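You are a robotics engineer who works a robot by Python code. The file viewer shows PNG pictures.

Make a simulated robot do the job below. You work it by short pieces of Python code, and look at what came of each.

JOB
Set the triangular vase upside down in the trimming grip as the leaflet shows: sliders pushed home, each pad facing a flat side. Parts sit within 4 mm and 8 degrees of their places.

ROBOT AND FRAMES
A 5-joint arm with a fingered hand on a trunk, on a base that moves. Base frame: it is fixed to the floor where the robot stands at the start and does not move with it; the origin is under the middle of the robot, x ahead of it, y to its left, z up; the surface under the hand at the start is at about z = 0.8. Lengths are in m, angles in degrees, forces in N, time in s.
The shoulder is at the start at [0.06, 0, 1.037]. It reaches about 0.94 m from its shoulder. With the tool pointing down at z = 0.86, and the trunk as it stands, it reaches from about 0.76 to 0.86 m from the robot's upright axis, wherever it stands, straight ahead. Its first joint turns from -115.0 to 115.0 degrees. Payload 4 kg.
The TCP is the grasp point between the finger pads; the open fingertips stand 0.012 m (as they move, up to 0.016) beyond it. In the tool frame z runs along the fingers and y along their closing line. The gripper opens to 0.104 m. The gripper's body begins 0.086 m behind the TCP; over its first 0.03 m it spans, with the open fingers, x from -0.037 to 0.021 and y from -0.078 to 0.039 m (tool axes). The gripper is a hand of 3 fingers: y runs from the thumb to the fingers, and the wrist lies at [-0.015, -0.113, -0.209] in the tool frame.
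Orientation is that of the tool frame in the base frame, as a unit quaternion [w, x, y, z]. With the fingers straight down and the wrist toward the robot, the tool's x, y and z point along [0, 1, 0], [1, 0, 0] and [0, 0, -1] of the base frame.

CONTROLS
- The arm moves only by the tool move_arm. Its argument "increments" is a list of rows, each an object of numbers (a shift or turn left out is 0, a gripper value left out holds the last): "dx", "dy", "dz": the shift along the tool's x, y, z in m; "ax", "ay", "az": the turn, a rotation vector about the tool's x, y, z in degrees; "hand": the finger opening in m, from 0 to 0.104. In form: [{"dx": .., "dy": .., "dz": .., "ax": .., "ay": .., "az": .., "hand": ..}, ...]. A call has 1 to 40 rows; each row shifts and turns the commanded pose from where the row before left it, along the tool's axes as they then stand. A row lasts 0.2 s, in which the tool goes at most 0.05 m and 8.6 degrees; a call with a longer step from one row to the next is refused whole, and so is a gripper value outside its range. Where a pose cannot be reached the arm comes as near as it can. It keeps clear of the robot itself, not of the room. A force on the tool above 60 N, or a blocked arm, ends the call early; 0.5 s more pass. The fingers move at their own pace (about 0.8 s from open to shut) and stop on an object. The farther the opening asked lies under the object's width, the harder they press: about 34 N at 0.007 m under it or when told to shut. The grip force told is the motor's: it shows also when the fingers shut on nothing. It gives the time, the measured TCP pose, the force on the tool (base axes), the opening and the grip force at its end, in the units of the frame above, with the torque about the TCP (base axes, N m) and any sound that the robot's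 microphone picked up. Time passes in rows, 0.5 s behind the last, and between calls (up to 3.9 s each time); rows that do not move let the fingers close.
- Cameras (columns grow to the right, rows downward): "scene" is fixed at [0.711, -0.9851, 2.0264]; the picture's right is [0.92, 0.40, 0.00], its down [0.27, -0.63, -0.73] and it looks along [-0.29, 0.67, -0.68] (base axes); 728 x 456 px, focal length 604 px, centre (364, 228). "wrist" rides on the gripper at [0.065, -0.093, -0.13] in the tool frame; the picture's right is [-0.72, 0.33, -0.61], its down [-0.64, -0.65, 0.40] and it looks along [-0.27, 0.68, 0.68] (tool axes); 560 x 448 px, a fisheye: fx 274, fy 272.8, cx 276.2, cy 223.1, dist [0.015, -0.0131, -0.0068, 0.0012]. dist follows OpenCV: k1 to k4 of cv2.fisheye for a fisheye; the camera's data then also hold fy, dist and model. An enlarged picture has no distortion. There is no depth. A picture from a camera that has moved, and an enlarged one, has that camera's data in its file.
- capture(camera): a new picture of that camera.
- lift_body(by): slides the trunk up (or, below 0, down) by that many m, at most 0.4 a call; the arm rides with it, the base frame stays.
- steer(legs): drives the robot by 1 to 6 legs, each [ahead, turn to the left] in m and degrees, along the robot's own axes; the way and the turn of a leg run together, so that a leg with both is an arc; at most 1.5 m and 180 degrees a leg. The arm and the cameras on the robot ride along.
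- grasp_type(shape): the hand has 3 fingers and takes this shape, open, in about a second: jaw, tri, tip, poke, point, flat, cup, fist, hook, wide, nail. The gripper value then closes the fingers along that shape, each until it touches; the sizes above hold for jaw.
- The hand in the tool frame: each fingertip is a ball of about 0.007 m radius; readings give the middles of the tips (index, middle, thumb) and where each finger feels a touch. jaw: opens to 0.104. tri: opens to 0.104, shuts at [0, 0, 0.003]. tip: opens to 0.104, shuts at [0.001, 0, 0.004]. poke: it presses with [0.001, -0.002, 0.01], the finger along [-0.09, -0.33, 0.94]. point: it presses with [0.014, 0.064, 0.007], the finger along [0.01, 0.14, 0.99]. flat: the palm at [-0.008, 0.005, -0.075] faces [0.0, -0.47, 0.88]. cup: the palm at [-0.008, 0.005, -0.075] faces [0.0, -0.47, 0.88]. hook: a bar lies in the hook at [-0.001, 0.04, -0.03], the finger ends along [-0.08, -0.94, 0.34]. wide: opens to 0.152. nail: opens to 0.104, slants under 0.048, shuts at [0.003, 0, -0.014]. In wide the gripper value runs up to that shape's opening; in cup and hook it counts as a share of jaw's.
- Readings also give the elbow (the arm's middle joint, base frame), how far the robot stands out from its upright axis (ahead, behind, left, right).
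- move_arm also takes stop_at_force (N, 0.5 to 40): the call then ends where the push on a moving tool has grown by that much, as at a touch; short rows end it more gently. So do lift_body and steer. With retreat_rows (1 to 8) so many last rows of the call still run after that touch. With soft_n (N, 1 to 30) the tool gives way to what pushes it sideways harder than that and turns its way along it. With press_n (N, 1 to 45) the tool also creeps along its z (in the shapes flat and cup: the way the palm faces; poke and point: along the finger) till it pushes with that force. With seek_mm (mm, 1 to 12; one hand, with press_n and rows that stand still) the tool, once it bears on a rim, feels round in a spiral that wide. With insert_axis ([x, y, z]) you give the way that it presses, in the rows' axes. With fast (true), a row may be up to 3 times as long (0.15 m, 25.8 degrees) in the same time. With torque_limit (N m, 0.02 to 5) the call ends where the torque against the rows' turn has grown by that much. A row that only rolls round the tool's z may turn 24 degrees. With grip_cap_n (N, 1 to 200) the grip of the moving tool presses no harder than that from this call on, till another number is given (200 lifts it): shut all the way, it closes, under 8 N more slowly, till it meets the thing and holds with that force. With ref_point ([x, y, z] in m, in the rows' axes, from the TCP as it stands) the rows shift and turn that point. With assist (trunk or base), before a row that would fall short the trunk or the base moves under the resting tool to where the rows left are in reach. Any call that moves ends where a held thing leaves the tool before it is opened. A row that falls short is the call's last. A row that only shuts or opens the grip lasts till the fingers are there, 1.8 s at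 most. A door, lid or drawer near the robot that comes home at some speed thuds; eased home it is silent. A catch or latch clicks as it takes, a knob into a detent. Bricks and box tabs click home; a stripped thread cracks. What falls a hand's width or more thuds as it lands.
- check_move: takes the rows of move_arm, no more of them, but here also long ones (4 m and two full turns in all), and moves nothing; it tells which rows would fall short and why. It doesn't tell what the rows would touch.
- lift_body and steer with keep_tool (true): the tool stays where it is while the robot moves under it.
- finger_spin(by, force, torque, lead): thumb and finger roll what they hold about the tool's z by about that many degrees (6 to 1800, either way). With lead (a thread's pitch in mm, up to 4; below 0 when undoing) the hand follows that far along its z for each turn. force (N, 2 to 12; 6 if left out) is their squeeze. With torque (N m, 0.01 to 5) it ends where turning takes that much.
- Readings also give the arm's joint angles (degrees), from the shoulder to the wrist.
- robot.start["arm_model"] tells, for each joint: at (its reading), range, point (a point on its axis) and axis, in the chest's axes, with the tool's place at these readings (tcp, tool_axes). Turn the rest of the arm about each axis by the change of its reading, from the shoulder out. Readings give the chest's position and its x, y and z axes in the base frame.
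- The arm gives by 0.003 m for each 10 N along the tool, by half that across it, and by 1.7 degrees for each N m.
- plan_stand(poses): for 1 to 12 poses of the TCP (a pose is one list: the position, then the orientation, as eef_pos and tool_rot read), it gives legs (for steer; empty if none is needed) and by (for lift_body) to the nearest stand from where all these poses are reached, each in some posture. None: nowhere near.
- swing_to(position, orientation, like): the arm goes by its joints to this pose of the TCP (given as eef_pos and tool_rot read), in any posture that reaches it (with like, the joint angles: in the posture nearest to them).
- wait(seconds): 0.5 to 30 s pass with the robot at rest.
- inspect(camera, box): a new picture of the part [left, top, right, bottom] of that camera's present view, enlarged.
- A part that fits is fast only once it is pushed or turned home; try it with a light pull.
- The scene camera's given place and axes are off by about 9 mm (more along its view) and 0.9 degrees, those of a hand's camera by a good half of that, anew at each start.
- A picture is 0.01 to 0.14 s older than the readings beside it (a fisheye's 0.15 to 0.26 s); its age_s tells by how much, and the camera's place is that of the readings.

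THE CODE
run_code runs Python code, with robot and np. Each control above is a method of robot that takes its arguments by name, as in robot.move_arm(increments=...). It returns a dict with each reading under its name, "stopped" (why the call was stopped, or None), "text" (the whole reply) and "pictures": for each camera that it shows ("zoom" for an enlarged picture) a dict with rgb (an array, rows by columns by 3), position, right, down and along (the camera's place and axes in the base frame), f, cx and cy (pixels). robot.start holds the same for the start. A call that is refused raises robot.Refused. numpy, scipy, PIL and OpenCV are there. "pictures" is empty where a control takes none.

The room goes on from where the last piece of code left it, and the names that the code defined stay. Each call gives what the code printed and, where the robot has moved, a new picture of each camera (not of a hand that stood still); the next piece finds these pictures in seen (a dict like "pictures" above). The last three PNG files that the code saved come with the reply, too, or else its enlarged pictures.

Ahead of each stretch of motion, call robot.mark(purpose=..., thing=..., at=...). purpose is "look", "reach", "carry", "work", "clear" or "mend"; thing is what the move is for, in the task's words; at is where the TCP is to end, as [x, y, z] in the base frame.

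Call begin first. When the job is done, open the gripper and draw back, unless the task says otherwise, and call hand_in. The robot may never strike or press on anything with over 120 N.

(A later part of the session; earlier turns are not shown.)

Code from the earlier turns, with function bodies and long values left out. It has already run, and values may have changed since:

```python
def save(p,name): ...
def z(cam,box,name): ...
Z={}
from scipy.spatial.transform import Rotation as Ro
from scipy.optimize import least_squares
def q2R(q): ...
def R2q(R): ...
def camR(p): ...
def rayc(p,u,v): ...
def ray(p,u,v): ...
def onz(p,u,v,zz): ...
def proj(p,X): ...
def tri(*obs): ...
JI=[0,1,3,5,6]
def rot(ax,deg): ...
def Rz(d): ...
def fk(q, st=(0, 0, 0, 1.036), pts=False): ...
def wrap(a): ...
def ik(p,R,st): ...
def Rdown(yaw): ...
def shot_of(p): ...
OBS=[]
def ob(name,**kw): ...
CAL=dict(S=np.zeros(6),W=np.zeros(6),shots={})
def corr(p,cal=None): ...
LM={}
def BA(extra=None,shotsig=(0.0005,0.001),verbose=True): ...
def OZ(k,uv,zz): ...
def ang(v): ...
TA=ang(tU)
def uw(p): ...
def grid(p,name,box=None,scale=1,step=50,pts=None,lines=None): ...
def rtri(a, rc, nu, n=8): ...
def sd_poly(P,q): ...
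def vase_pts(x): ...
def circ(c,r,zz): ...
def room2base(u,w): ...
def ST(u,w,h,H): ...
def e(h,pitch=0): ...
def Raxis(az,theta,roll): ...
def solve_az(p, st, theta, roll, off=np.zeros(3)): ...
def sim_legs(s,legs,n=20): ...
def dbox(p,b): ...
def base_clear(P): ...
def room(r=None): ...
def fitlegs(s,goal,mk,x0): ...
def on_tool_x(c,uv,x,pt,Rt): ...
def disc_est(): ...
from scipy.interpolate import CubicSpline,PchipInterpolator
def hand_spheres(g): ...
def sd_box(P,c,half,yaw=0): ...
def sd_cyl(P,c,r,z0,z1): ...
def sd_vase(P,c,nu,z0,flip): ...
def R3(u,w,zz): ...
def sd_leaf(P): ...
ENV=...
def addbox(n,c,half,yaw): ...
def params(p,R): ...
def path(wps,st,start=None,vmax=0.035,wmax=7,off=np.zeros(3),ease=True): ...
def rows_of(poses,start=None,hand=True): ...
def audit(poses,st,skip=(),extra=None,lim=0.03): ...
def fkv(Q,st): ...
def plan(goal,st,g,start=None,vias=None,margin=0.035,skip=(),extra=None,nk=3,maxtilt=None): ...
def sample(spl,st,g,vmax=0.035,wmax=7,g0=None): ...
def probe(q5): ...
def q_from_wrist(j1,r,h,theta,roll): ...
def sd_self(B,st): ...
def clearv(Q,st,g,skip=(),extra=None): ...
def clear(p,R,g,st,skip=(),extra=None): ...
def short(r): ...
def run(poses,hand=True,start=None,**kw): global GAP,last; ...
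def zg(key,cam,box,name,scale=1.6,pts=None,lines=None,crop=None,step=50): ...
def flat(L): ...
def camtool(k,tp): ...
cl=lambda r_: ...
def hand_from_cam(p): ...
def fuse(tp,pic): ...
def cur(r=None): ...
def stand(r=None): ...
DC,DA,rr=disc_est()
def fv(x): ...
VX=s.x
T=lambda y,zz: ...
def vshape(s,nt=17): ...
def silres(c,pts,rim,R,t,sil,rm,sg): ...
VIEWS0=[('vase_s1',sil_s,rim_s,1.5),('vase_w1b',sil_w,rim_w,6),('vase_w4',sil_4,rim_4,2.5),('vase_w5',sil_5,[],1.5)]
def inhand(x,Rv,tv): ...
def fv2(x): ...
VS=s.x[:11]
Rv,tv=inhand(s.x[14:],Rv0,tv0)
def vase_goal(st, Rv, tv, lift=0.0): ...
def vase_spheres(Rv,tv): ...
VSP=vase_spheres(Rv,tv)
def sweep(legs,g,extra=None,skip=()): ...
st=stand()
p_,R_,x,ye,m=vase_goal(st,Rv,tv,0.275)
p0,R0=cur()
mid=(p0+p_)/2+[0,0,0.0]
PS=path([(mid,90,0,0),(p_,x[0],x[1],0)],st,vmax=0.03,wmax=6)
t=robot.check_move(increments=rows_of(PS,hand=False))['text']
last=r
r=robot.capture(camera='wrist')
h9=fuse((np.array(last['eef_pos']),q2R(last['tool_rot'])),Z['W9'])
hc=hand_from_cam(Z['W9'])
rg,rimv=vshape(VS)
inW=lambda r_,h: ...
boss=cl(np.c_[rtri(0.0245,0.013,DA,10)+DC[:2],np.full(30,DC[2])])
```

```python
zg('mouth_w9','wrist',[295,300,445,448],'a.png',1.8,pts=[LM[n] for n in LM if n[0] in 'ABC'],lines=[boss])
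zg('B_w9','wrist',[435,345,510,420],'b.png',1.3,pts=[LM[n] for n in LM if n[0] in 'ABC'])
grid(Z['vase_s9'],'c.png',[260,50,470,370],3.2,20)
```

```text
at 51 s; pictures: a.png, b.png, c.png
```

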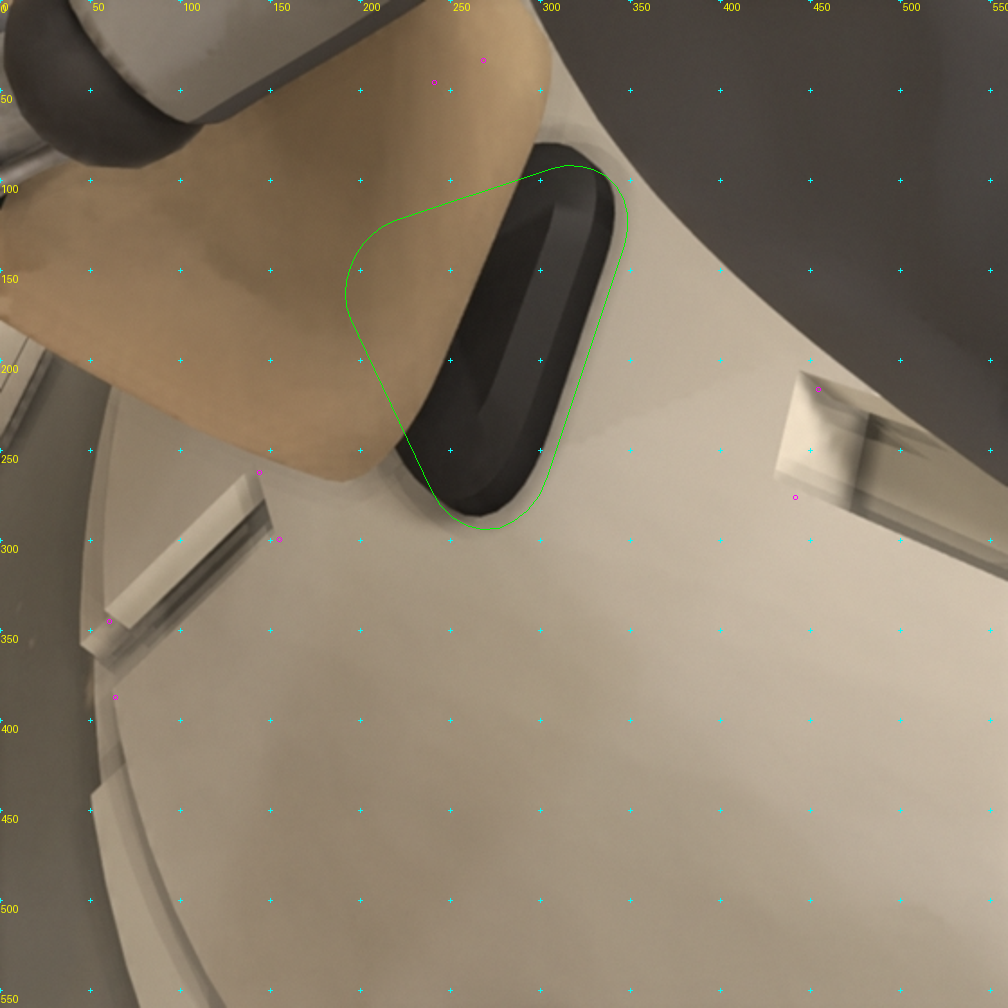

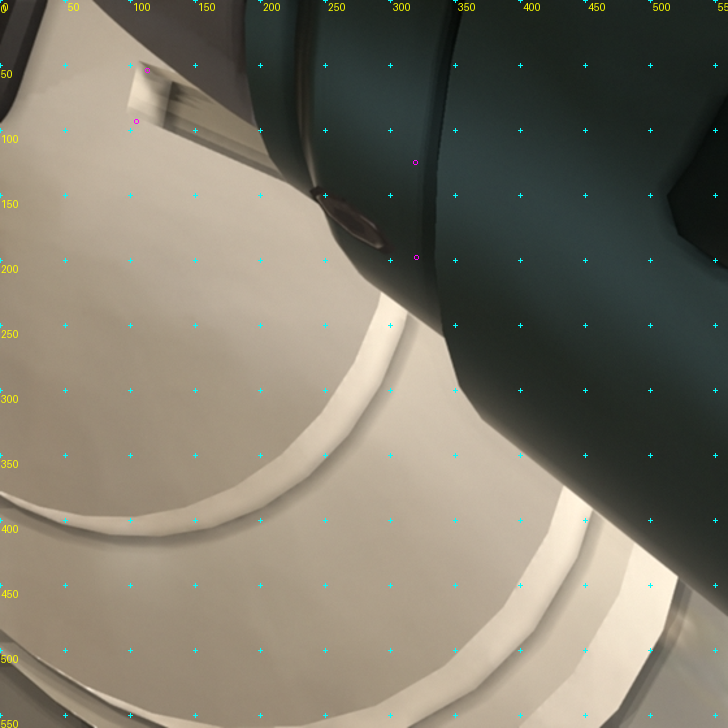

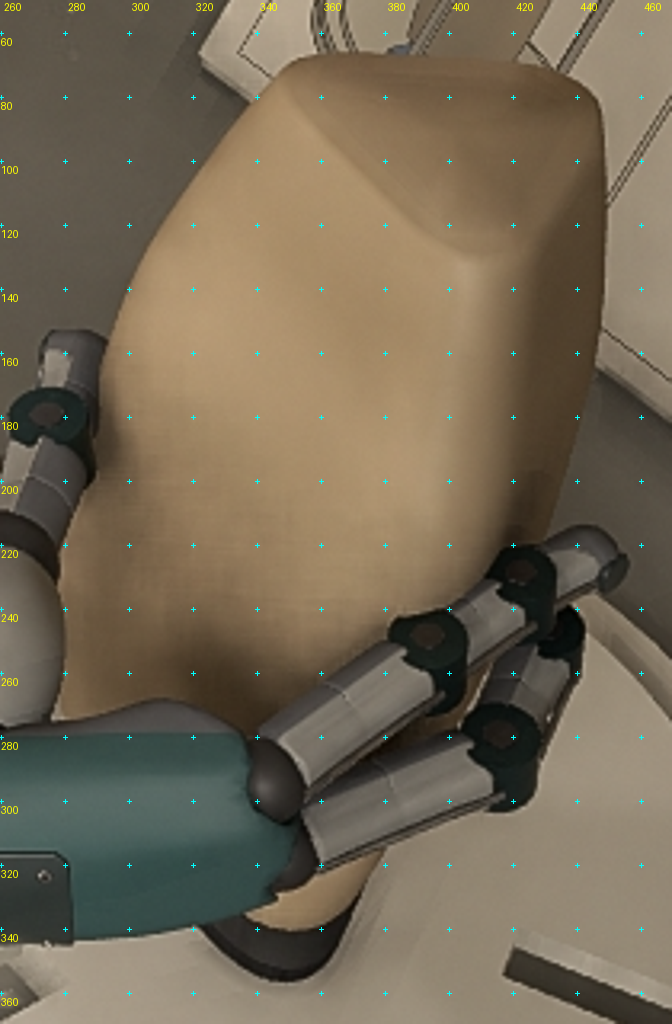

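```python
ob('Ai2',mouth_w9=(136,263));ob('Ai1',mouth_w9=(151,293));ob('Ao2',mouth_w9=(58,338));ob('Bi1',mouth_w9=(444.5,205.5));ob('Bi2',mouth_w9=(431,264))
ob('Ci2',vase_s9=(417,354));ob('Co2',vase_s9=(483.5,381));ob('Bo1',vase_s9=(228,387));ob('Bi1',vase_s9=(280,356))
ob('lf',vase_w9=(217,545),vase_s9=(323,68));OBS[:]=[o for o in OBS if not(o[0]=='lf' and o[1] in('S','W0','W1'))]
BA(flat,shotsig=(0.0008,0.0025));print({k:v for k,v in CAL['shots'].items()});DC,DA,rr=disc_est();print(DC,DA,LM['b1'],LM['s1h'])
sil_9=[(175,44),(160,50),(120,85),(90,115),(82,130),(100,165),(135,213),(175,255),(210,287),(270,340),(310,364),(360,389),(405,404),(420,397),(440,370),(460,325),(475,285),(478,262),(465,232),(220,58),(270,80),(320,113)]
sil_m9=[(150,256),(190,267),(210,257),(240,210),(270,140),(300,65),(306,35),(60,212),(0,178)]
sil_s9=[(362,66),(400,67.5),(430,70),(444,78),(448,90),(449,130),(446,170),(438,200),(430,218),(377,321),(369,334),(355,340),(338,336),(280,271),(280,225),(293,155),(305,128),(325,98),(345,73)]
foot_s9=[(348,80),(370,102),(395,125),(408,130),(422,125),(435,104),(445,86)]
CC={k:corr(Z[k]) for k in ['vase_s1','vase_w1b','vase_w4','vase_w5','vase_w9','mouth_w9','vase_s9']};BZ=LM['b1'][2]
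Rw0=h9[1]@Rv;tw0=h9[1]@tv+h9[0];cw0=h9[0]
def wpose(x):
    dR=Ro.from_rotvec(x[3:6]).as_matrix();return dR@Rw0,dR@(tw0-cw0)+cw0+x[:3]
def fv3(x):
    rg,rim=vshape(x[:11]);P=np.vstack(rg);r=[]
    for k,sil,rm,sg in VIEWS0: r+=silres(CC[k],P,rim,Rz(x[13]),np.r_[x[11:13],BZ],sil,rm,sg*1.3)
    R,t=wpose(x[14:])
    r+=silres(CC['vase_w9'],P,rim,R,t,sil_9,[],1.5)+silres(CC['mouth_w9'],P,rim,R,t,sil_m9,[],1.5)+silres(CC['vase_s9'],P,rg[0],R,t,sil_s9,foot_s9,1.2)
    return np.r_[r,(x[5]-x[9]-0.004)/0.002,x[14:17]/0.008,x[17:20]/0.08]
s=least_squares(fv3,np.r_[VS,VX[:3],np.zeros(6)],x_scale=np.r_[[.001]*6,[.02]*3,.001,.02,.001,.001,1,[.001]*3,[.01]*3],loss='soft_l1');VS=s.x[:11];print(s.x,s.cost,fv3(s.x)[-64:].round(1))
VH=VS[0];VPROF=CubicSpline([0,.25,.5,.75,1],VS[1:6]);Rw,tw=wpose(s.x[14:]);mouth=Rw@[0,0,VH]+tw
print('mouth-boss mm',(mouth-DC)*1000,'axis',Rw[:,2],'yaw err',(ang(Rw[:,0])-DA+60)%120-60)
rg,rimv=vshape(VS);boss=cl(np.c_[rtri(0.0245,0.013,DA,10)+DC[:2],np.full(30,DC[2])])
for k,n,cr,sc in[('vase_s9','a.png',[260,50,470,370],3),('vase_w9','b.png',None,1.7)]:
    grid(Z[k],n,cr,sc,0,lines=[proj(CC[k],cl(r_@Rw.T+tw)) for r_ in rg[::4]]+[proj(CC[k],boss)])
```

```text
res ('Ao2', 'disc_w1', (120, 174)) [ 2.1 -0.8]
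  res ('b1', 'gap', (161, 133)) [-1.9 -1. ]
  res ('Ai2', 'mouth_w9', (136, 263)) [ 1.6 -3.3]
  res (array([ 0.0001, -0.059 ,  0.0027]), 'tipsB', (220, 365)) [ 0.5 -2.5]
S [ 0.0026  0.0015 -0.0044 -0.0098  0.004  -0.0002] W [ 0.0006  0.0046  0.0056  0.0016  0.0068 -0.0057] cost 52.2978227373369
{'w0': array([ 0.0001, -0.0004, -0.0004,  0.0014,  0.    ,  0.0005]), 'w1': array([-0.0002, -0.0004,  0.0005, -0.0008,  0.0011, -0.0021]), 'w2': array([-0.0001, -0.0001,  0.0001, -0.0008, -0.0003,  0.001 ]), 'w3': array([ 0.0003,  0.0007,  0.0004,  0.    , -0.0008, -0.0013]), 'w4': array([-0.0003, -0.    ,  0.0001,  0.0007, -0.    , -0.    ]), 'w5': array([ 0.,  0., -0., -0., -0.,  0.]), 'w6': array([ 0.0002,  0.0004, -0.0005, -0.0001,  0.0011,  0.0008])}
[ 0.701  -0.0006  0.8318] -5.260089061987695 [0.4186 0.0378 0.8111] [0.3933 0.3392 0.8504]
[  0.1907   0.0221   0.0328   0.0374   0.037    0.0307   0.4916   0.5422   0.5422   0.0265   0.5596   0.2964   0.2066 -97.4275  -0.0013   0.0025  -0.0049
  -0.0439   0.0007  -0.0373] 47.52522398281448 [ 0.8 -2.  -1.  -1.7 -1.3 -0.   0.1 -0.7 -1.1  2.   0.9  0.3 -0.5 -1.6  0.7  1.2 -0.1 -0.2  4.   1.2  1.5 -0.9  0.5  0.6 -0.6  0.   0.1 -1.   1.2 -1.3 -0.4
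  0.6  0.9  0.6  1.   1.3 -0.3  0.9  0.3 -1.4 -1.  -0.4 -0.8 -1.2 -0.2 -1.2  1.7  1.7  1.   2.3  1.7  0.7 -0.2  0.2 -0.   0.1 -0.2  0.1 -0.2  0.3 -0.6 -0.5
  0.  -0.5]
mouth-boss mm [-2.0975 -3.2219 30.1617] axis [-0.0026 -0.0485 -0.9988] yaw err -4.258385772332289
at 51 s; pictures: a.png, b.png
```

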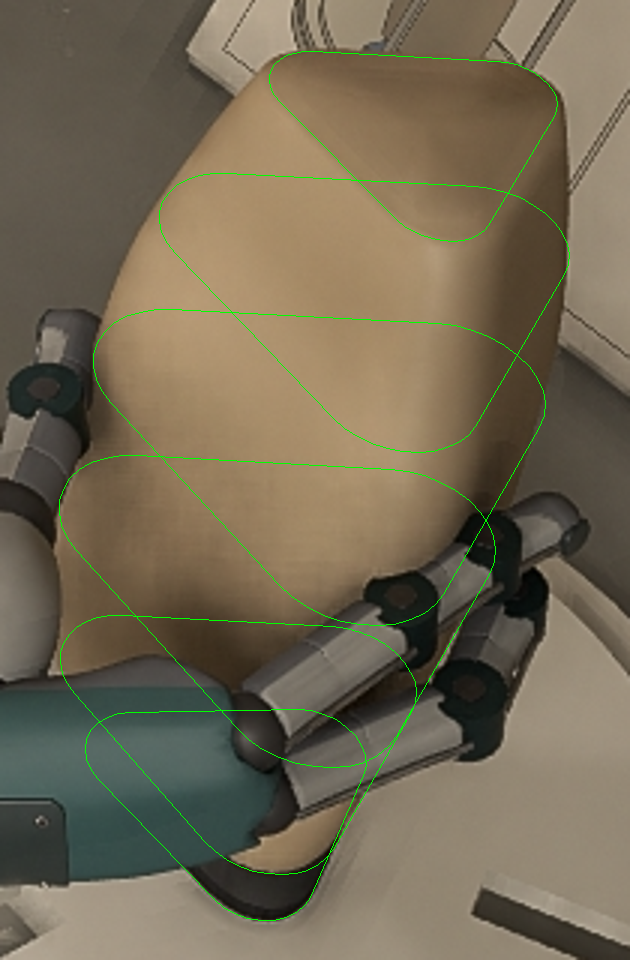

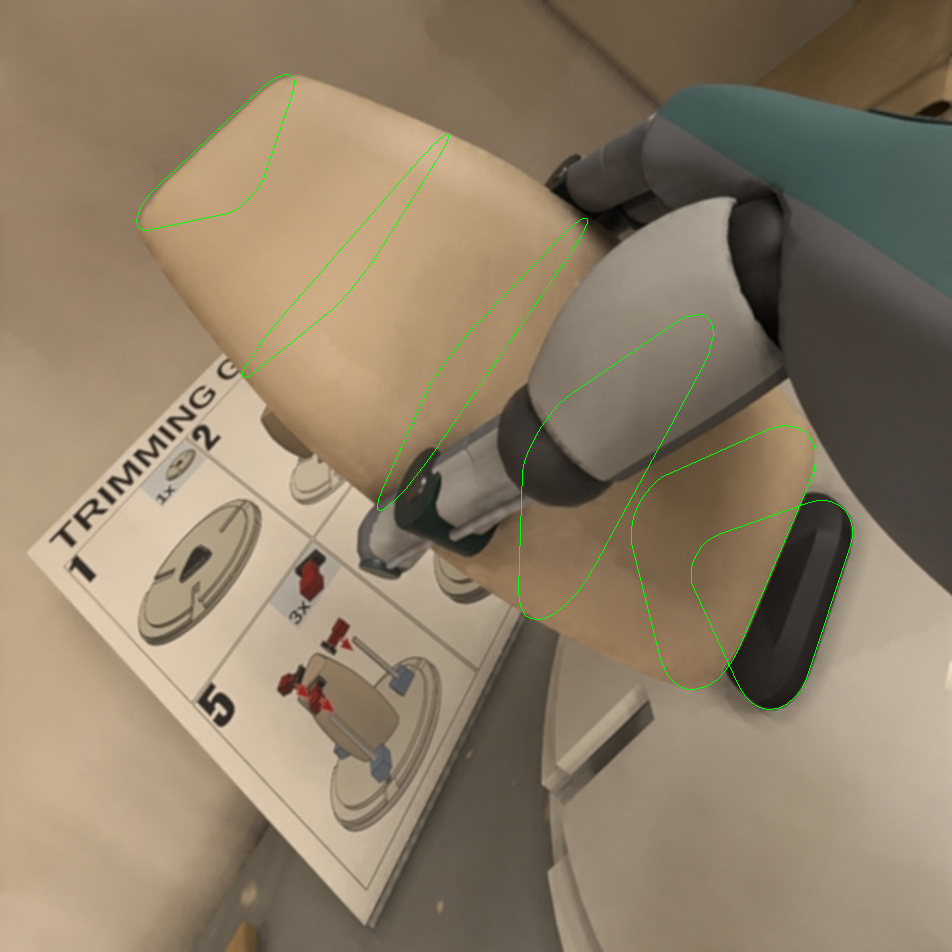

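```python
st=stand();Rv=h9[1].T@Rw;tv=h9[1].T@(tw-h9[0]);VSP=vase_spheres(Rv,tv)
p1,R1,x,ye,m=vase_goal(st,Rv,tv,0.015);p2,R2,x2,ye,m=vase_goal(st,Rv,tv,-0.002);print(x,ye,p1-h9[0])
PS=path([(p1,x[0],x[1],0)],st,start=h9,vmax=0.006,wmax=1.2)+path([(p2,x2[0],x2[1],0)],st,start=(p1,R1),vmax=0.002,ease=False);audit(PS,st,lim=0.03)
r=run(PS,hand=False,start=h9,stop_at_force=7)
h=cur();print('mouth',(h[1]@m+h[0]-DC)*1000)
```

```text
[103.4142  92.254 ] -3.963694010898948 [ 0.0019 -0.0016 -0.0154]
14 rows; joint margin 26.2 (4, array([-71.,  87.,  79., -89.,  92.])) near: {'disc': (0.0241, 13)}
{'stopped': "stopped in row 14: the force on the tool changed by as much as was asked; the commanded pose now lies on the row's line, as far along as the tool got", 'clock': 54.8, 'eef_pos': [0.6913, -0.0073, 0.9306], 'wrist_force': [2.0, -0.1, -2.2], 'torque': [-0.07, -0.16, 0.03], 'finger_gap': 0.0917, 'finger_force': 32.1, 'fingertips': [[0.0063, 0.0578, 0.003], [-0.0113, 0.0463, 0.004], [-0.0004, -0.0542, 0.0032]], 'joint angles': [-71.2, 89.3, 0.0, 75.6, 0.0, -88.8, 91.8], 'chest position': [0.1292, -0.4437, 1.2248]} ['touch: [[0.0076, 0.0442, -0.0185], [-0.0099, 0.0412, 0.0041], [-0.0021, -0.0493, 0.0042]]', "joints allow a turn about the tool's z of: [10.0, -10.0]", "stopped in row 14: the force on the tool changed by as much as was asked; the commanded pose now lies on the row's line, as far along as the tool got"]
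pos err mm [-0.9  1.1  2.8] rot err [-0.07 -0.74  0.17]
mouth [0.3661 0.9911 0.8412]
at 55 s; pictures: scene, wrist
```

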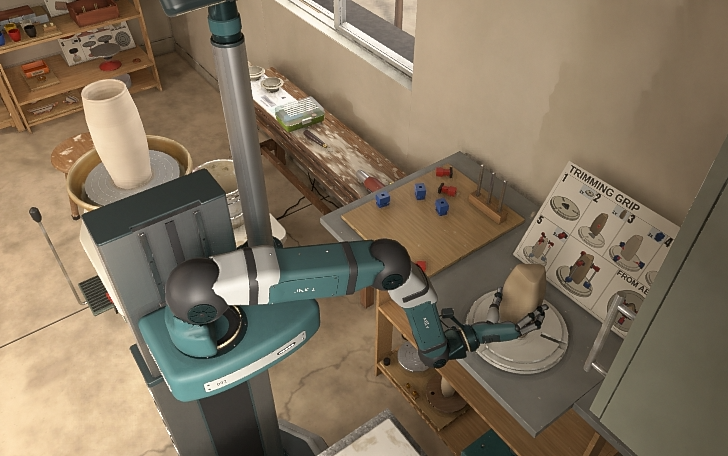

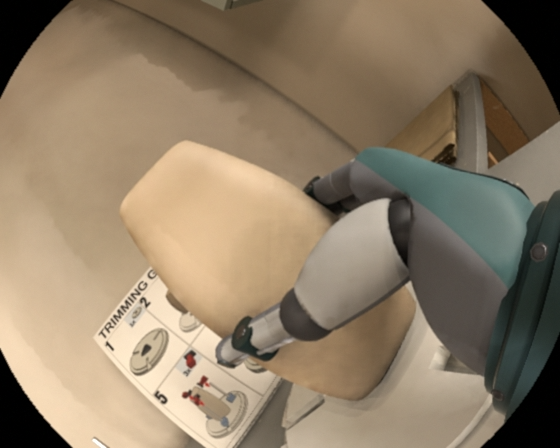

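```python
rimt=cl(np.c_[rtri(0.0307,0.0166,DA-3,10)+DC[:2],np.full(30,DC[2])])
zg('m10','wrist',[310,290,440,420],'a.png',1.6,lines=[rimt],pts=[LM[n] for n in LM if n[0] in 'ABC'])
zg('s10','scene',[480,290,560,350],'b.png',1.3,lines=[rimt])
```

```text
at 55 s; pictures: a.png, b.png
```

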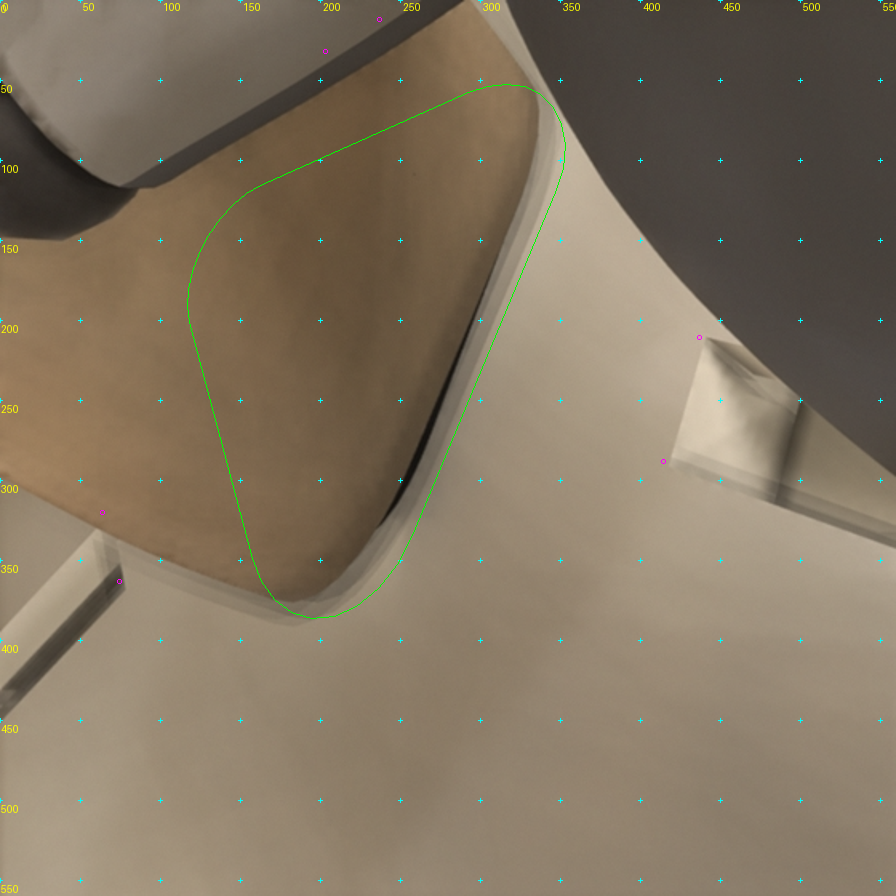

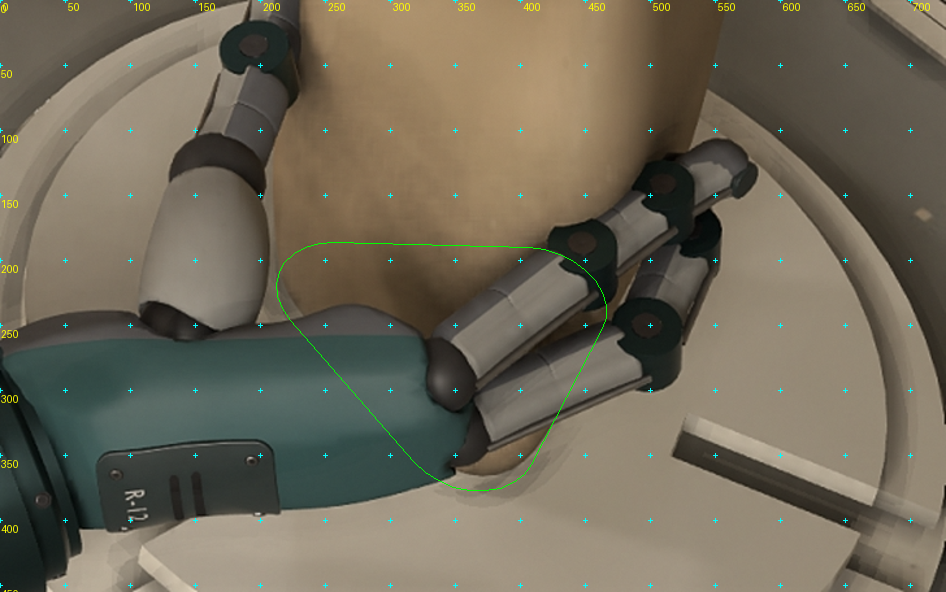

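```python
h=cur();PS=[(h[0]+np.array([0.002,0,-0.004])*t,h[1],0) for t in (0.33,0.66,1)]
r=run(PS,hand=False,stop_at_force=8)
r=robot.move_arm(increments=[dict(hand=0.0),{},{}],grip_cap_n=3);last=r;short(r)
zg('m10','wrist',[310,290,440,420],'a.png',1.6,lines=[rimt],pts=[LM[n] for n in LM if n[0] in 'ABC'])
```

```text
{'stopped': "stopped in row 3: the force on the tool changed by as much as was asked; the commanded pose now lies on the row's line, as far along as the tool got", 'clock': 56.2, 'eef_pos': [0.6895, -0.0057, 0.9308], 'wrist_force': [2.5, -1.6, 0.7], 'torque': [-0.19, -0.27, 0.17], 'finger_gap': 0.0917, 'finger_force': 32.1, 'fingertips': [[0.0063, 0.0578, 0.003], [-0.0113, 0.0463, 0.004], [-0.0023, -0.0538, 0.0036]], 'joint angles': [-71.4, 89.5, 0.0, 75.2, 0.0, -88.8, 91.4], 'chest position': [0.1276, -0.4451, 1.2242]} ['touch: [[0.0075, 0.0441, -0.0171], [-0.0109, 0.0427, 0.0037], [-0.0023, -0.0508, 0.003]]', "joints allow a turn about the tool's z of: [10.0, -10.0]", "stopped in row 3: the force on the tool changed by as much as was asked; the commanded pose now lies on the row's line, as far along as the tool got"]
pos err mm [-3.8  1.6  4.2] rot err [-0.25 -0.2  -0.04]
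{'stopped': None, 'clock': 58.0, 'eef_pos': [0.6935, -0.0088, 0.9302], 'wrist_force': [-1.5, 1.4, -2.6], 'torque': [0.0, 0.05, 0.03], 'finger_gap': 0.0938, 'finger_force': 2.7, 'fingertips': [[0.0054, 0.058, 0.0026], [-0.011, 0.0475, 0.0041], [-0.0001, -0.0553, 0.0027]], 'joint angles': [-71.0, 89.5, 0.0, 75.3, 0.0, -88.7, 92.6], 'chest position': [0.1277, -0.4446, 1.226]} ['mean force: [1.05, -0.2, -1.74]', 'touch: [[0.007, 0.0463, -0.0159], [-0.0109, 0.0425, 0.0037], [-0.0014, -0.0493, 0.0034]]', "joints allow a turn about the tool's z of: [10.0, -10.0]"]
at 58 s; pictures: scene, wrist, a.png
```

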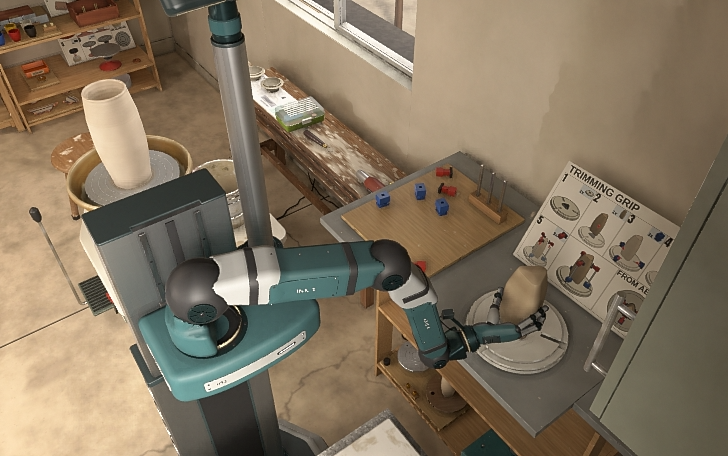

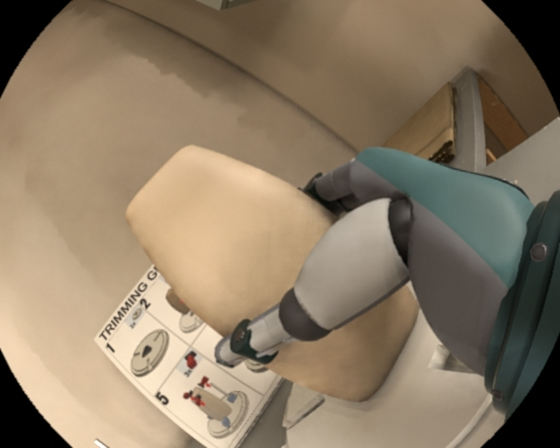

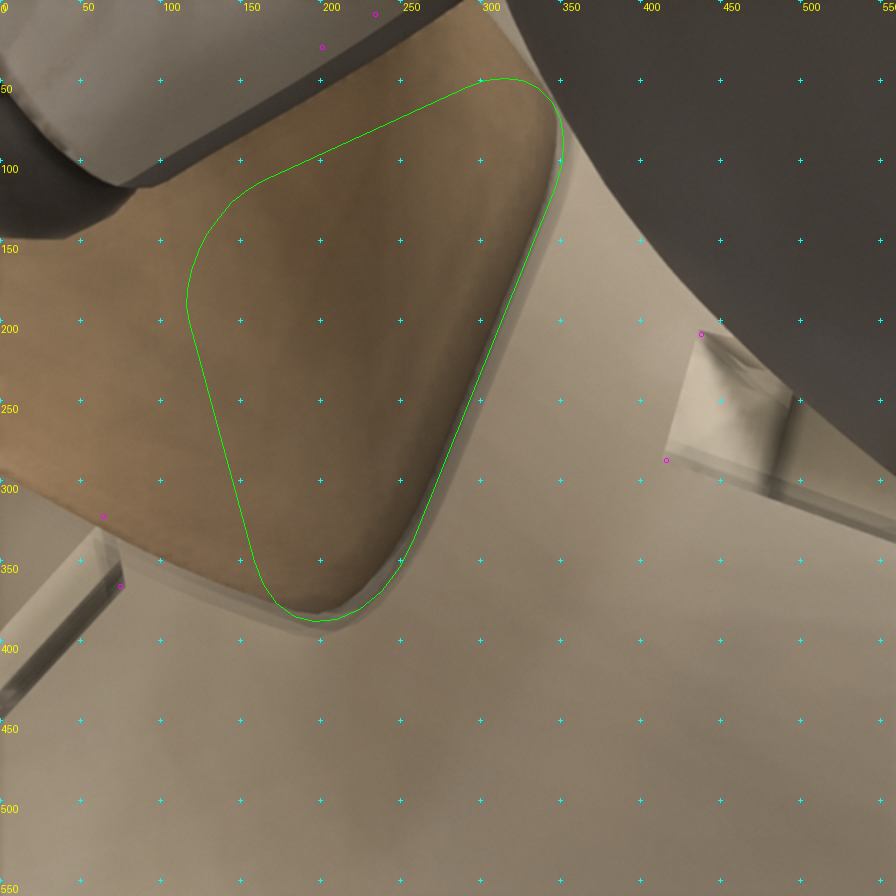

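```python
ENV['vase']=lambda P:sd_vase(P,DC,DA,DC[2],True)
st=stand();h=cur();thv,rl=params(*h);GAP=0.14
back=h[0]-h[1][:,2]*0.085+[0,0,0.03]
robot.mark(purpose='clear',thing='triangular vase',at=back.round(3).tolist())
PS=path([(h[0]-h[1][:,2]*0.04+[0,0,0.008],thv-3,rl,0.14),(back,thv-12,rl-5,0.14)],st,vmax=0.02);audit(PS,st,lim=0.03)
r=robot.move_arm(increments=[dict(hand=0.11),dict(hand=0.14)]+rows_of(PS),grip_cap_n=20);last=r;short(r)
Z['W11']=r['pictures']['wrist']
Rseat=Rz(DA)@rot([1,0,0],180);tseat=DC+[0,0,VH]
zg('vase_w11','wrist',[170,170,400,400],'a.png',1.8,lines=[cl(r_@Rseat.T+tseat) for r_ in rg[::4]],pts=[LM[n] for n in LM if n[0] in 'ABC'])
zg('vase_s11','scene',[480,250,570,350],'b.png',2.2,lines=[cl(r_@Rseat.T+tseat) for r_ in rg[::4]],crop=[180,0,550,456])
```

```text
7 rows; joint margin 23.1 (3, array([-68.,  84.,  88., -92.,  92.])) near: {'disc': (0.0271, 0), 'vase': (0.0146, 0)}
{'stopped': None, 'clock': 62.1, 'eef_pos': [0.6743, -0.0886, 0.9392], 'wrist_force': [-0.1, 0.0, 0.5], 'torque': [-0.01, 0.0, 0.01], 'finger_gap': 0.139, 'finger_force': 0.1, 'fingertips': [[0.0064, 0.0775, -0.0089], [-0.0112, 0.0769, -0.0073], [0.0, -0.0781, -0.0093]], 'joint angles': [-66.3, 75.6, 0.0, 101.6, 0.0, -88.8, 87.5], 'chest position': [0.1276, -0.445, 1.2259]} ["joints allow a turn about the tool's z of: [20.0, 0.0]"]
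Traceback (most recent call last):
  File "code52", line 8, in <module>
    Z['W11']=r['pictures']['wrist']
             ~~~~~~~~~~~~~^^^^^^^^^
KeyError: 'wrist'
at 62 s; pictures: scene, wrist
```

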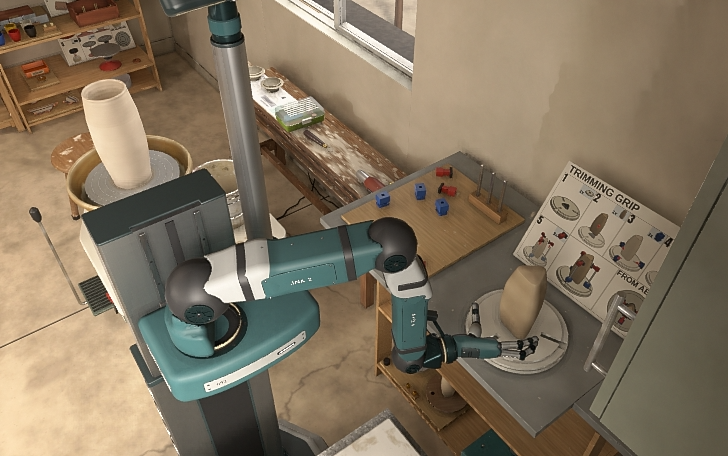

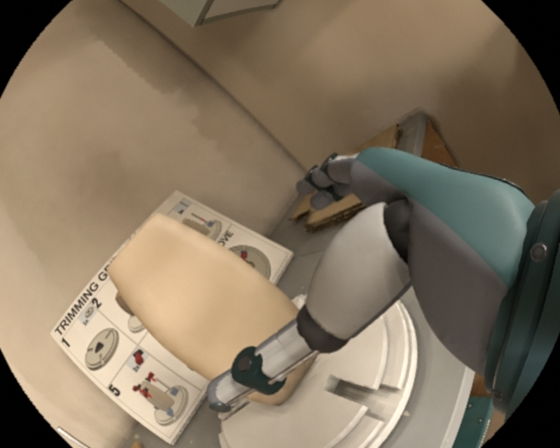

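```python
def cur(r=None,pic=None):
    r=r or last;tp=(np.array(r['eef_pos']),q2R(r['tool_rot']));pic=pic or robot.capture(camera='wrist')['pictures']['wrist'];return fuse(tp,pic)
Z['W11']=seen['wrist']
Rseat=Rz(DA)@rot([1,0,0],180);tseat=DC+[0,0,VH]
zg('vase_w11','wrist',[100,205,330,420],'a.png',1.8,lines=[cl(r_@Rseat.T+tseat) for r_ in rg[::4]],pts=[LM[n] for n in LM if n[0] in 'ABC'])
zg('vase_s11','scene',[480,255,570,345],'b.png',2.2,lines=[cl(r_@Rseat.T+tseat) for r_ in rg[::4]],crop=[180,0,550,456])
zg('B_w11','wrist',[318,350,418,448],'c.png',1.8,pts=[LM[n] for n in LM if n[0] in 'ABC'])
```

```text
at 62 s; pictures: a.png, b.png, c.png
```

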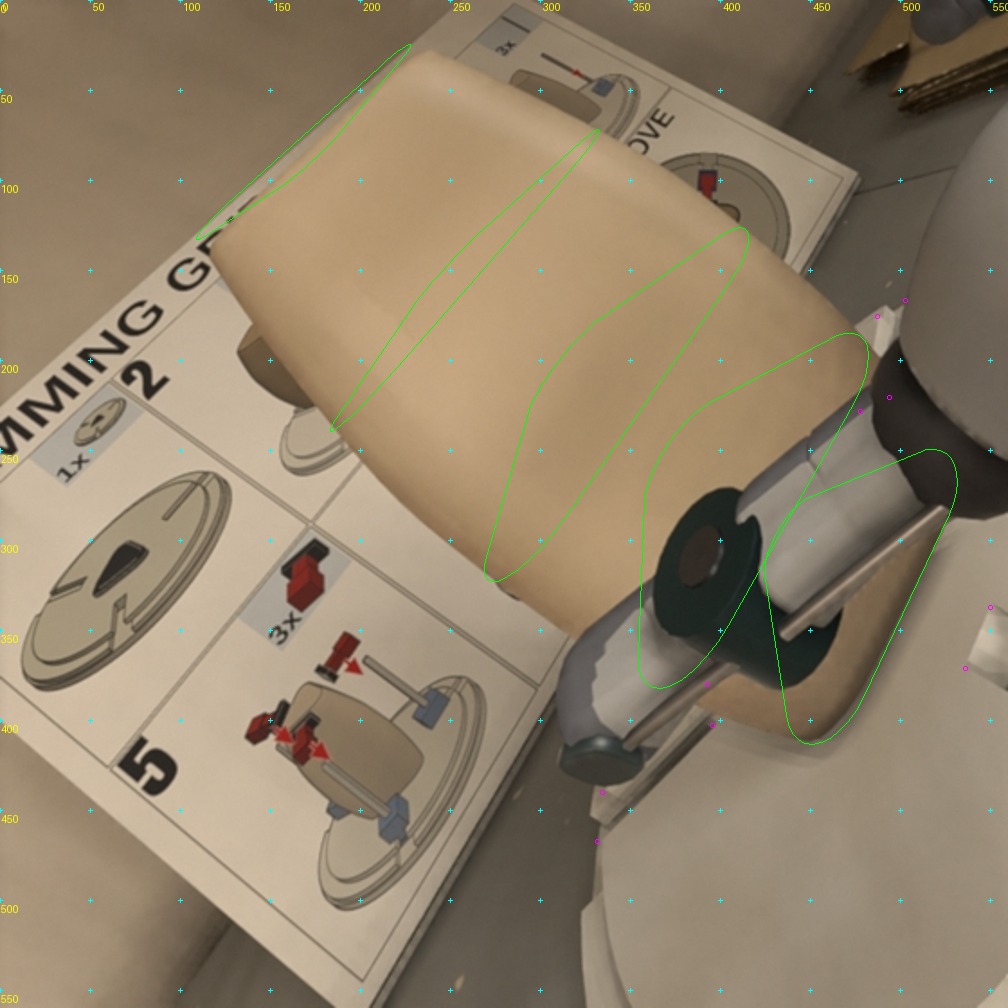

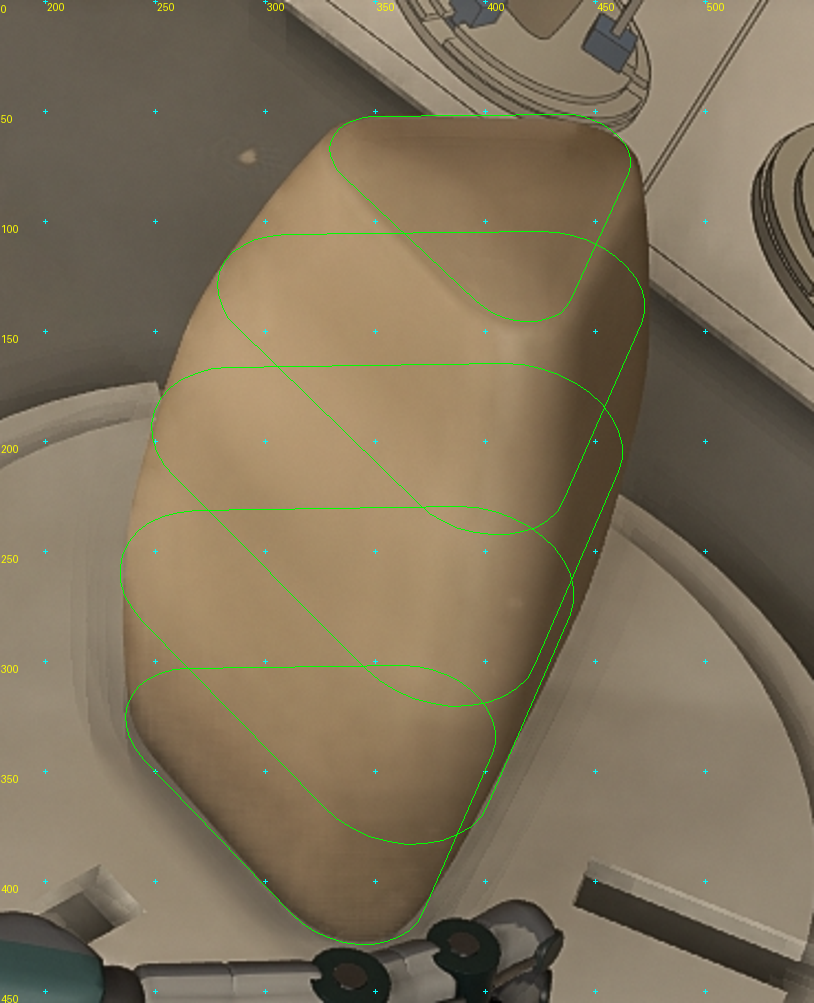

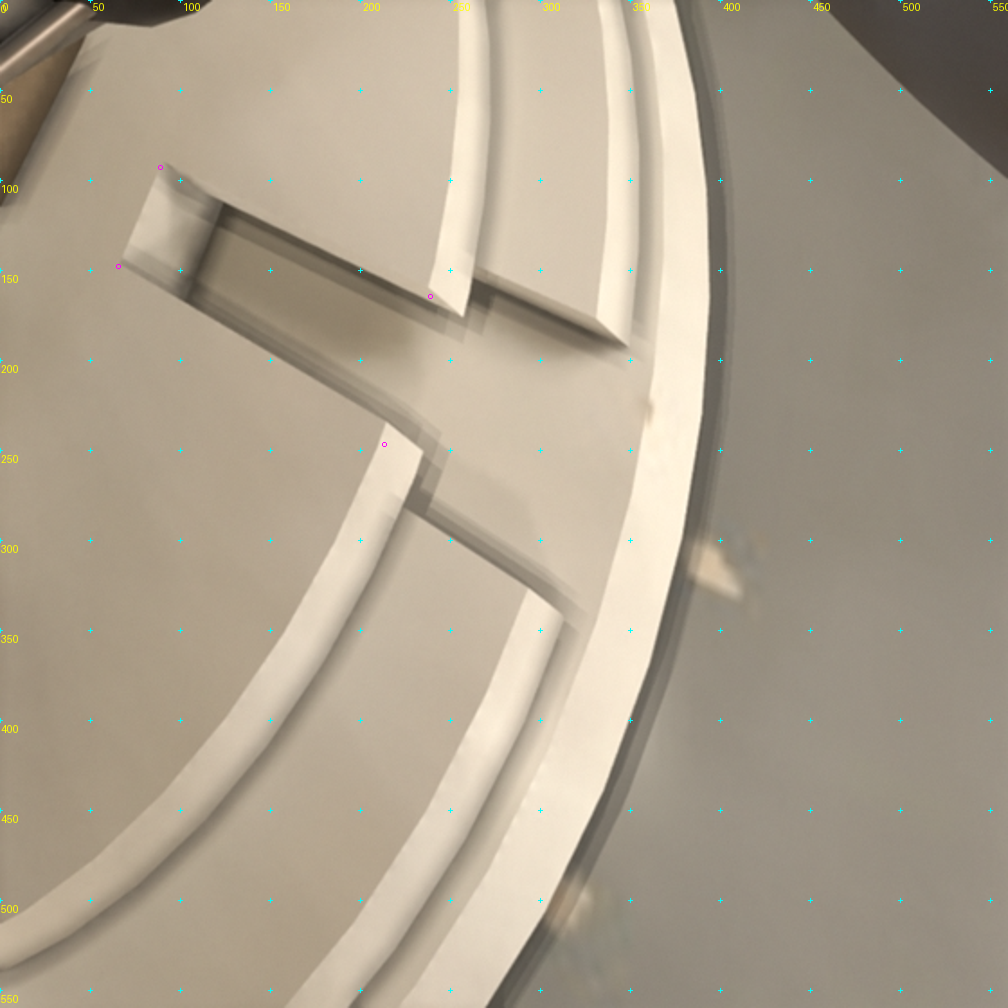

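```python
ob('Bi1',B_w11=(90,89));ob('Bi2',B_w11=(67,144));ob('Bo1',B_w11=(238,160));ob('Bo2',B_w11=(215,234))
for i,uv in enumerate([(258,157),(405,109),(467,183),(320,230)]): pass
ob('s3_0',s3_s9=(258,157),vase_w4=(303,104),s3_w5=(440,316));ob('s3_1',s3_s9=(405,109),vase_w4=(386,148));ob('s3_3',s3_s9=(320,230),s3_w5=(355,372))
OBS[:]=[o for o in OBS if (o[0],o[1]) not in [('Ai2','mouth_w9'),('Ao2','disc_w1')]]
BA(flat,shotsig=(0.0008,0.0025));DC,DA,rr=disc_est();print(DC,DA,rr,LM['b1'],LM['s1h'],[LM['s3_%d'%i] for i in(0,1,3)]);BZ=LM['b1'][2]
def below(k,uv,X):
    o,d=ray(corr(Z[k]),*uv);t=((X[:2]-o[:2])@d[:2])/(d[:2]@d[:2]);return o+d*t
def slotc(X,c): return ((X-DC)@Rz(DA+dict(A=120,B=240,C=0)[c])*1000).round(1)
for c in 'ABC': print(c,[slotc(LM[c+k],c).tolist() for k in('i1','i2','o1','o2')])
a=below('B_w11',(257,176),OZ('B_w11',(238,160),DC[2]));b=below('B_w11',(235,251),OZ('B_w11',(215,234),DC[2]));print('plate underside',slotc(a,'B'),slotc(b,'B'));zm=(a[2]+b[2])/2
for t_,b_ in[((331,176),(349,192)),((293,327),(313,342))]:
    X=OZ('B_w11',t_,zm);Y=below('B_w11',b_,X);print('ledge corner',slotc(X,'B'),slotc(Y,'B'))
X=OZ('B_w11',(357,260),Y[2]);print('floor edge',slotc(X,'B'),slotc(below('B_w11',(385,280),X),'B'))
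# slider section from s1 side view
T1=LM['s1_3'];c1=np.mean([LM['s1_%d'%i] for i in range(4)],0);a1=ang(LM['s1_3']-LM['s1_0']+LM['s1_2']-LM['s1_1'])
sl=lambda X:((X-c1)@Rz(a1)*1000).round(1)
print('s1',c1,a1,[sl(LM['s1_%d'%i]).tolist() for i in range(4)])
print('head bottom',sl(below('s1_w5',(232,254),LM['s1_3'])),sl(below('s1_w5',(393,140),LM['s1_0'])),sl(below('s1_w5',(179,346),LM['s1_2'])))
for uv in[(119,281),(157,210),(183,187),(315,102),(328,100)]: X=OZ('s1_w5',uv,BZ);print('foot',sl(X))
print('foot top',sl(below('s1_w5',(175,226),OZ('s1_w5',(157,210),BZ))),sl(below('s1_w5',(138,297),OZ('s1_w5',(119,281),BZ))))
for uv in[(173,253),(154,283),(340,139)]: print('neck',sl(OZ('s1_w5',uv,BZ+0.006)))
for uv in[(180,425),(207,437),(199,465),(173,452)]: print('hole',sl(OZ('parts_w4',uv,c1[2])))
c3=[OZ('s3_s9',uv,c1[2]) for uv in [(258,157),(405,109),(467,183),(320,230)]];print('s3',np.mean(c3,0),ang(c3[1]-c3[0]+c3[2]-c3[3]),OZ('s3_s9',(363,168),c1[2]))
```

```text
res ('t1', 'counter', (265, 58)) [-0.2  1.8]
  res ('b1', 'gap', (161, 133)) [-2.2 -0.9]
  res (array([ 0.0001, -0.059 ,  0.0027]), 'tipsB', (220, 365)) [ 0.6 -2.5]
S [ 0.0011  0.0019 -0.0055 -0.0095  0.0051  0.    ] W [ 0.0005  0.0044  0.0052  0.0013  0.0074 -0.0052] cost 47.41548830643514
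[ 0.7015 -0.0006  0.8315] -5.32310403998603 [np.float64(0.058), np.float64(0.0584), np.float64(0.0585), np.float64(0.1054), np.float64(0.1057), np.float64(0.1052)] [0.4187 0.0381 0.8108] [0.3937 0.3401 0.8499] [array([0.1979, 0.2966, 0.8495]), array([0.2203, 0.3236, 0.8493]), array([0.2188, 0.2798, 0.8496])]
A [[57.9, 6.8, 0.0], [58.1, -7.4, 0.1], [105.6, 7.2, 0.1], [105.3, -7.1, -0.2]]
B [[58.3, 7.2, -0.1], [58.5, -7.2, -0.0], [105.8, 7.3, -0.2], [105.7, -7.8, -0.4]]
C [[58.4, 7.4, 0.1], [58.6, -6.8, 0.1], [105.0, 7.8, 0.2], [105.5, -7.6, 0.3]]
plate underside [105.9   7.2  -7. ] [105.9  -7.7  -7.1]
ledge corner [121.2  13.3  -7.1] [121.2  13.3 -13.7]
ledge corner [121.3 -13.7  -7.1] [121.3 -13.6 -13.6]
floor edge [125.7   2.6 -13.6] [125.9   3.2 -23.2]
s1 [0.3937 0.3401 0.8499] -48.274196867188046 [[-17.6, -13.6, 0.0], [-17.4, 13.6, -0.2], [17.4, 13.7, 0.1], [17.5, -13.7, 0.1]]
head bottom [ 17.5 -13.7 -21. ] [-17.5 -13.6 -21. ] [ 17.5  13.8 -21. ]
foot [ 11.4  21.2 -39.1]
foot [ 11.5  -0.3 -39.1]
foot [  7.4  -3.2 -39.1]
foot [-21.1  -3.2 -39.1]
foot [-25.6  -0.  -39.1]
foot top [ 11.5  -0.3 -34.9] [ 11.4  21.2 -34.6]
neck [ 11.1   6.2 -33.1]
neck [ 11.8  14.6 -33.1]
neck [-25.5   6.1 -33.1]
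hole [-4.  -4.6  0. ]
hole [-4.2  4.5  0. ]
hole [4.6 4.3 0. ]
hole [ 4.3 -4.5  0. ]
s3 [0.2198 0.301  0.8499] 49.83425912906825 [0.2197 0.3015 0.8499]
at 62 s; pictures: none, as the robot has not moved
```

```python
BZ=0.8148;VH=0.1875;VPROF=CubicSpline([0,.25,.5,.75,1],[0.0235,0.0333,0.0375,0.037,0.0307]);VX[9]=0.54
ENV['board']=lambda P:sd_box(P,R3(0.155,0.465,0.8),[0.18,0.22,BZ-0.8],TA)
ENV['disc']=lambda P:np.minimum(sd_cyl(P,DC,0.1055,0.8,DC[2]),np.minimum(sd_cyl(P,DC,0.122,0.8,DC[2]-0.007),sd_cyl(P,DC,0.126,0.8,DC[2]-0.0136)))
_hs=hand_spheres
def hand_spheres(g):
    S=_hs(g)[:-1];cam=np.array([0.068,-0.101,-0.138]);root=np.array([0.012,-0.07,-0.15])
    return np.vstack([S,[*cam,0.021],[*(cam*.66+root*.34),0.011],[*(cam*.33+root*.67),0.011]])
SA=dict(A=DA+120,B=DA+240,C=DA)
def slotp(c,r,dz): return DC+r*e(SA[c])+[0,0,dz]
def scan_slider(c,st,rs=(0.13,0.112)):
    out=[]
    for thv in range(10,92,3):
        for rl in range(-168,169,6):
            az,R=solve_az(slotp(c,0.12,0.013),st,thv,rl);y=R[:,1]@Rz(SA[c])
            k=0 if abs(y[0])>abs(y[1]) else 1;dev=np.degrees(np.arccos(abs(y[k])))
            if dev>20: continue
            Q=[ik(slotp(c,r,0.013),solve_az(slotp(c,r,0.013),st,thv,rl)[1],st) for r in rs]
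            if min(q[2] for q in Q)<3: continue
            D=clearv(np.array([q[0][JI] for q in Q]),st,(0.035,0.0274)[k],skip=('s3','s1','s2'))[0]
            out.append((round(dev,1),thv,rl,'along' if k==0 else 'across',round(az-TA,1),round(float(D['vase'].min())*1000),round(float(D['disc'].min())*1000),round(np.degrees(np.arcsin(-y[2]))),round(np.degrees(np.arctan(y[1-k]/y[k])))))
    return out
st=stand();o=scan_slider('C',st)
for mc in (0,5,10,15,20,25): print(mc,sorted([x for x in o if x[5]>=mc and x[6]>=0])[:3])
```

```text
0 [(np.float64(10.4), 70, 66, 'along', np.float64(64.0), 0, 2, -6, -9), (np.float64(10.9), 67, 72, 'along', np.float64(64.0), 1, 5, 0, -11), (np.float64(11.0), 70, 72, 'along', np.float64(64.0), 4, 4, -1, -11)]
5 [(np.float64(11.6), 73, 72, 'along', np.float64(64.0), 8, 4, -3, -11), (np.float64(12.4), 76, 72, 'along', np.float64(64.0), 11, 3, -5, -11), (np.float64(12.9), 73, 78, 'along', np.float64(64.0), 12, 6, 1, -13)]
10 [(np.float64(12.4), 76, 72, 'along', np.float64(64.0), 11, 3, -5, -11), (np.float64(12.9), 73, 78, 'along', np.float64(64.0), 12, 6, 1, -13), (np.float64(12.9), 76, 78, 'along', np.float64(64.0), 16, 5, -1, -13)]
15 [(np.float64(12.9), 76, 78, 'along', np.float64(64.0), 16, 5, -1, -13), (np.float64(13.2), 79, 78, 'along', np.float64(64.0), 19, 0, -3, -13), (np.float64(13.6), 79, 72, 'along', np.float64(64.0), 15, 2, -7, -11)]
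20 [(np.float64(14.6), 76, 84, 'along', np.float64(64.1), 20, 3, 4, -14), (np.float64(18.5), 73, 90, 'along', np.float64(64.2), 21, 6, 10, -16), (np.float64(19.8), 70, 90, 'along', np.float64(64.2), 21, 5, 12, -16)]
25 []
at 62 s; pictures: none, as the robot has not moved
```

```python
def ext_rot(R,M,shift): return R
S3c=np.r_[0.2198,0.3012,0.8499];S3a=49.8
addbox('s3',S3c-[0,0,0.0175],[0.0175,0.0137,0.0175],S3a);addbox('s1',c1-[0,0,0.0175],[0.0175,0.0137,0.0175],a1)
c2=np.mean([LM['s2_%d'%i] for i in range(4)],0);a2=ang(LM['s2_3']-LM['s2_0']+LM['s2_2']-LM['s2_1']);addbox('s2',c2-[0,0,0.0175],[0.0175,0.0137,0.0175],a2)
st=stand();h=cur();print({k:round(v,3) for k,v in clear(*h,0.104,st)[0].items() if v<0.05})
TIPM=np.array([-0.0015,0,0.0035])   # middle of the three tips in the tool frame
for thv,rl in[(76,76),(74,74),(72,72)]:
    Pg=S3c-[0,0,0.0105];az,Rg=solve_az(Pg,st,thv,rl,TIPM);Pc=slotp('C',0.125,0.0109);az2,R2=solve_az(Pc,st,thv,rl,TIPM)
    tp=np.array([[0.006,0.0245,0.004],[-0.011,0.0245,0.004],[0,-0.0245,0.003]])
    print(thv,rl,'yaw err',round(wrap(S3a+az2-az-SA['C']),1),'tips in slider frame',(((tp-TIPM)@Rg.T)@Rz(S3a)*1000).round(1).tolist(),ik(Pg-Rg@TIPM,Rg,st)[0][JI].round(0),ik(Pc-R2@TIPM,R2,st)[0][JI].round(0))
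    for r_ in(0.125,0.112,0.10):
        Pc=slotp('C',r_,0.0109);R2=solve_az(Pc,st,thv,rl,TIPM)[1];print('   ',r_,{k:round(v*1000) for k,v in clear(Pc-R2@TIPM,R2,0.035,st)[0].items() if v<0.03})
    print('   pick',{k:round(v*1000) for k,v in clear(Pg-Rg@TIPM,Rg,0.055,st)[0].items() if v<0.03})
```

```text
{'vase': 0.048}
76 76 yaw err 3.8 tips in slider frame [[24.0, -4.0, 7.9], [23.1, -9.7, -8.1], [-23.5, 7.0, 0.6]] [-116.   91.   60.  -47.   76.] [-64.  93.  54. -43.  76.]
    0.125 {'table': 28, 'disc': 5, 'vase': 18}
    0.112 {'table': 28, 'disc': 5, 'vase': 20}
    0.1 {'table': 28, 'disc': 3, 'vase': 11}
   pick {'table': 25, 'board': 10, 's3': 8}
74 74 yaw err 3.8 tips in slider frame [[24.2, -3.4, 7.9], [23.1, -9.8, -7.8], [-23.6, 6.8, 0.5]] [-116.   90.   61.  -44.   74.] [-64.  91.  55. -41.  74.]
    0.125 {'table': 28, 'disc': 5, 'vase': 15}
    0.112 {'table': 28, 'disc': 5, 'vase': 20}
    0.1 {'table': 28, 'disc': 3, 'vase': 10}
   pick {'table': 25, 'board': 10, 's3': 8}
72 72 yaw err 3.8 tips in slider frame [[24.3, -2.8, 7.8], [23.1, -10.0, -7.6], [-23.6, 6.6, 0.4]] [-116.   88.   62.  -42.   72.] [-64.  90.  56. -38.  72.]
    0.125 {'table': 28, 'disc': 4, 'vase': 11}
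    0.112 {'table': 28, 'disc': 4, 'vase': 17}
    0.1 {'table': 28, 'disc': 4, 'vase': 10}
   pick {'table': 25, 'board': 11, 's3': 8}
at 62 s; pictures: none, as the robot has not moved
```

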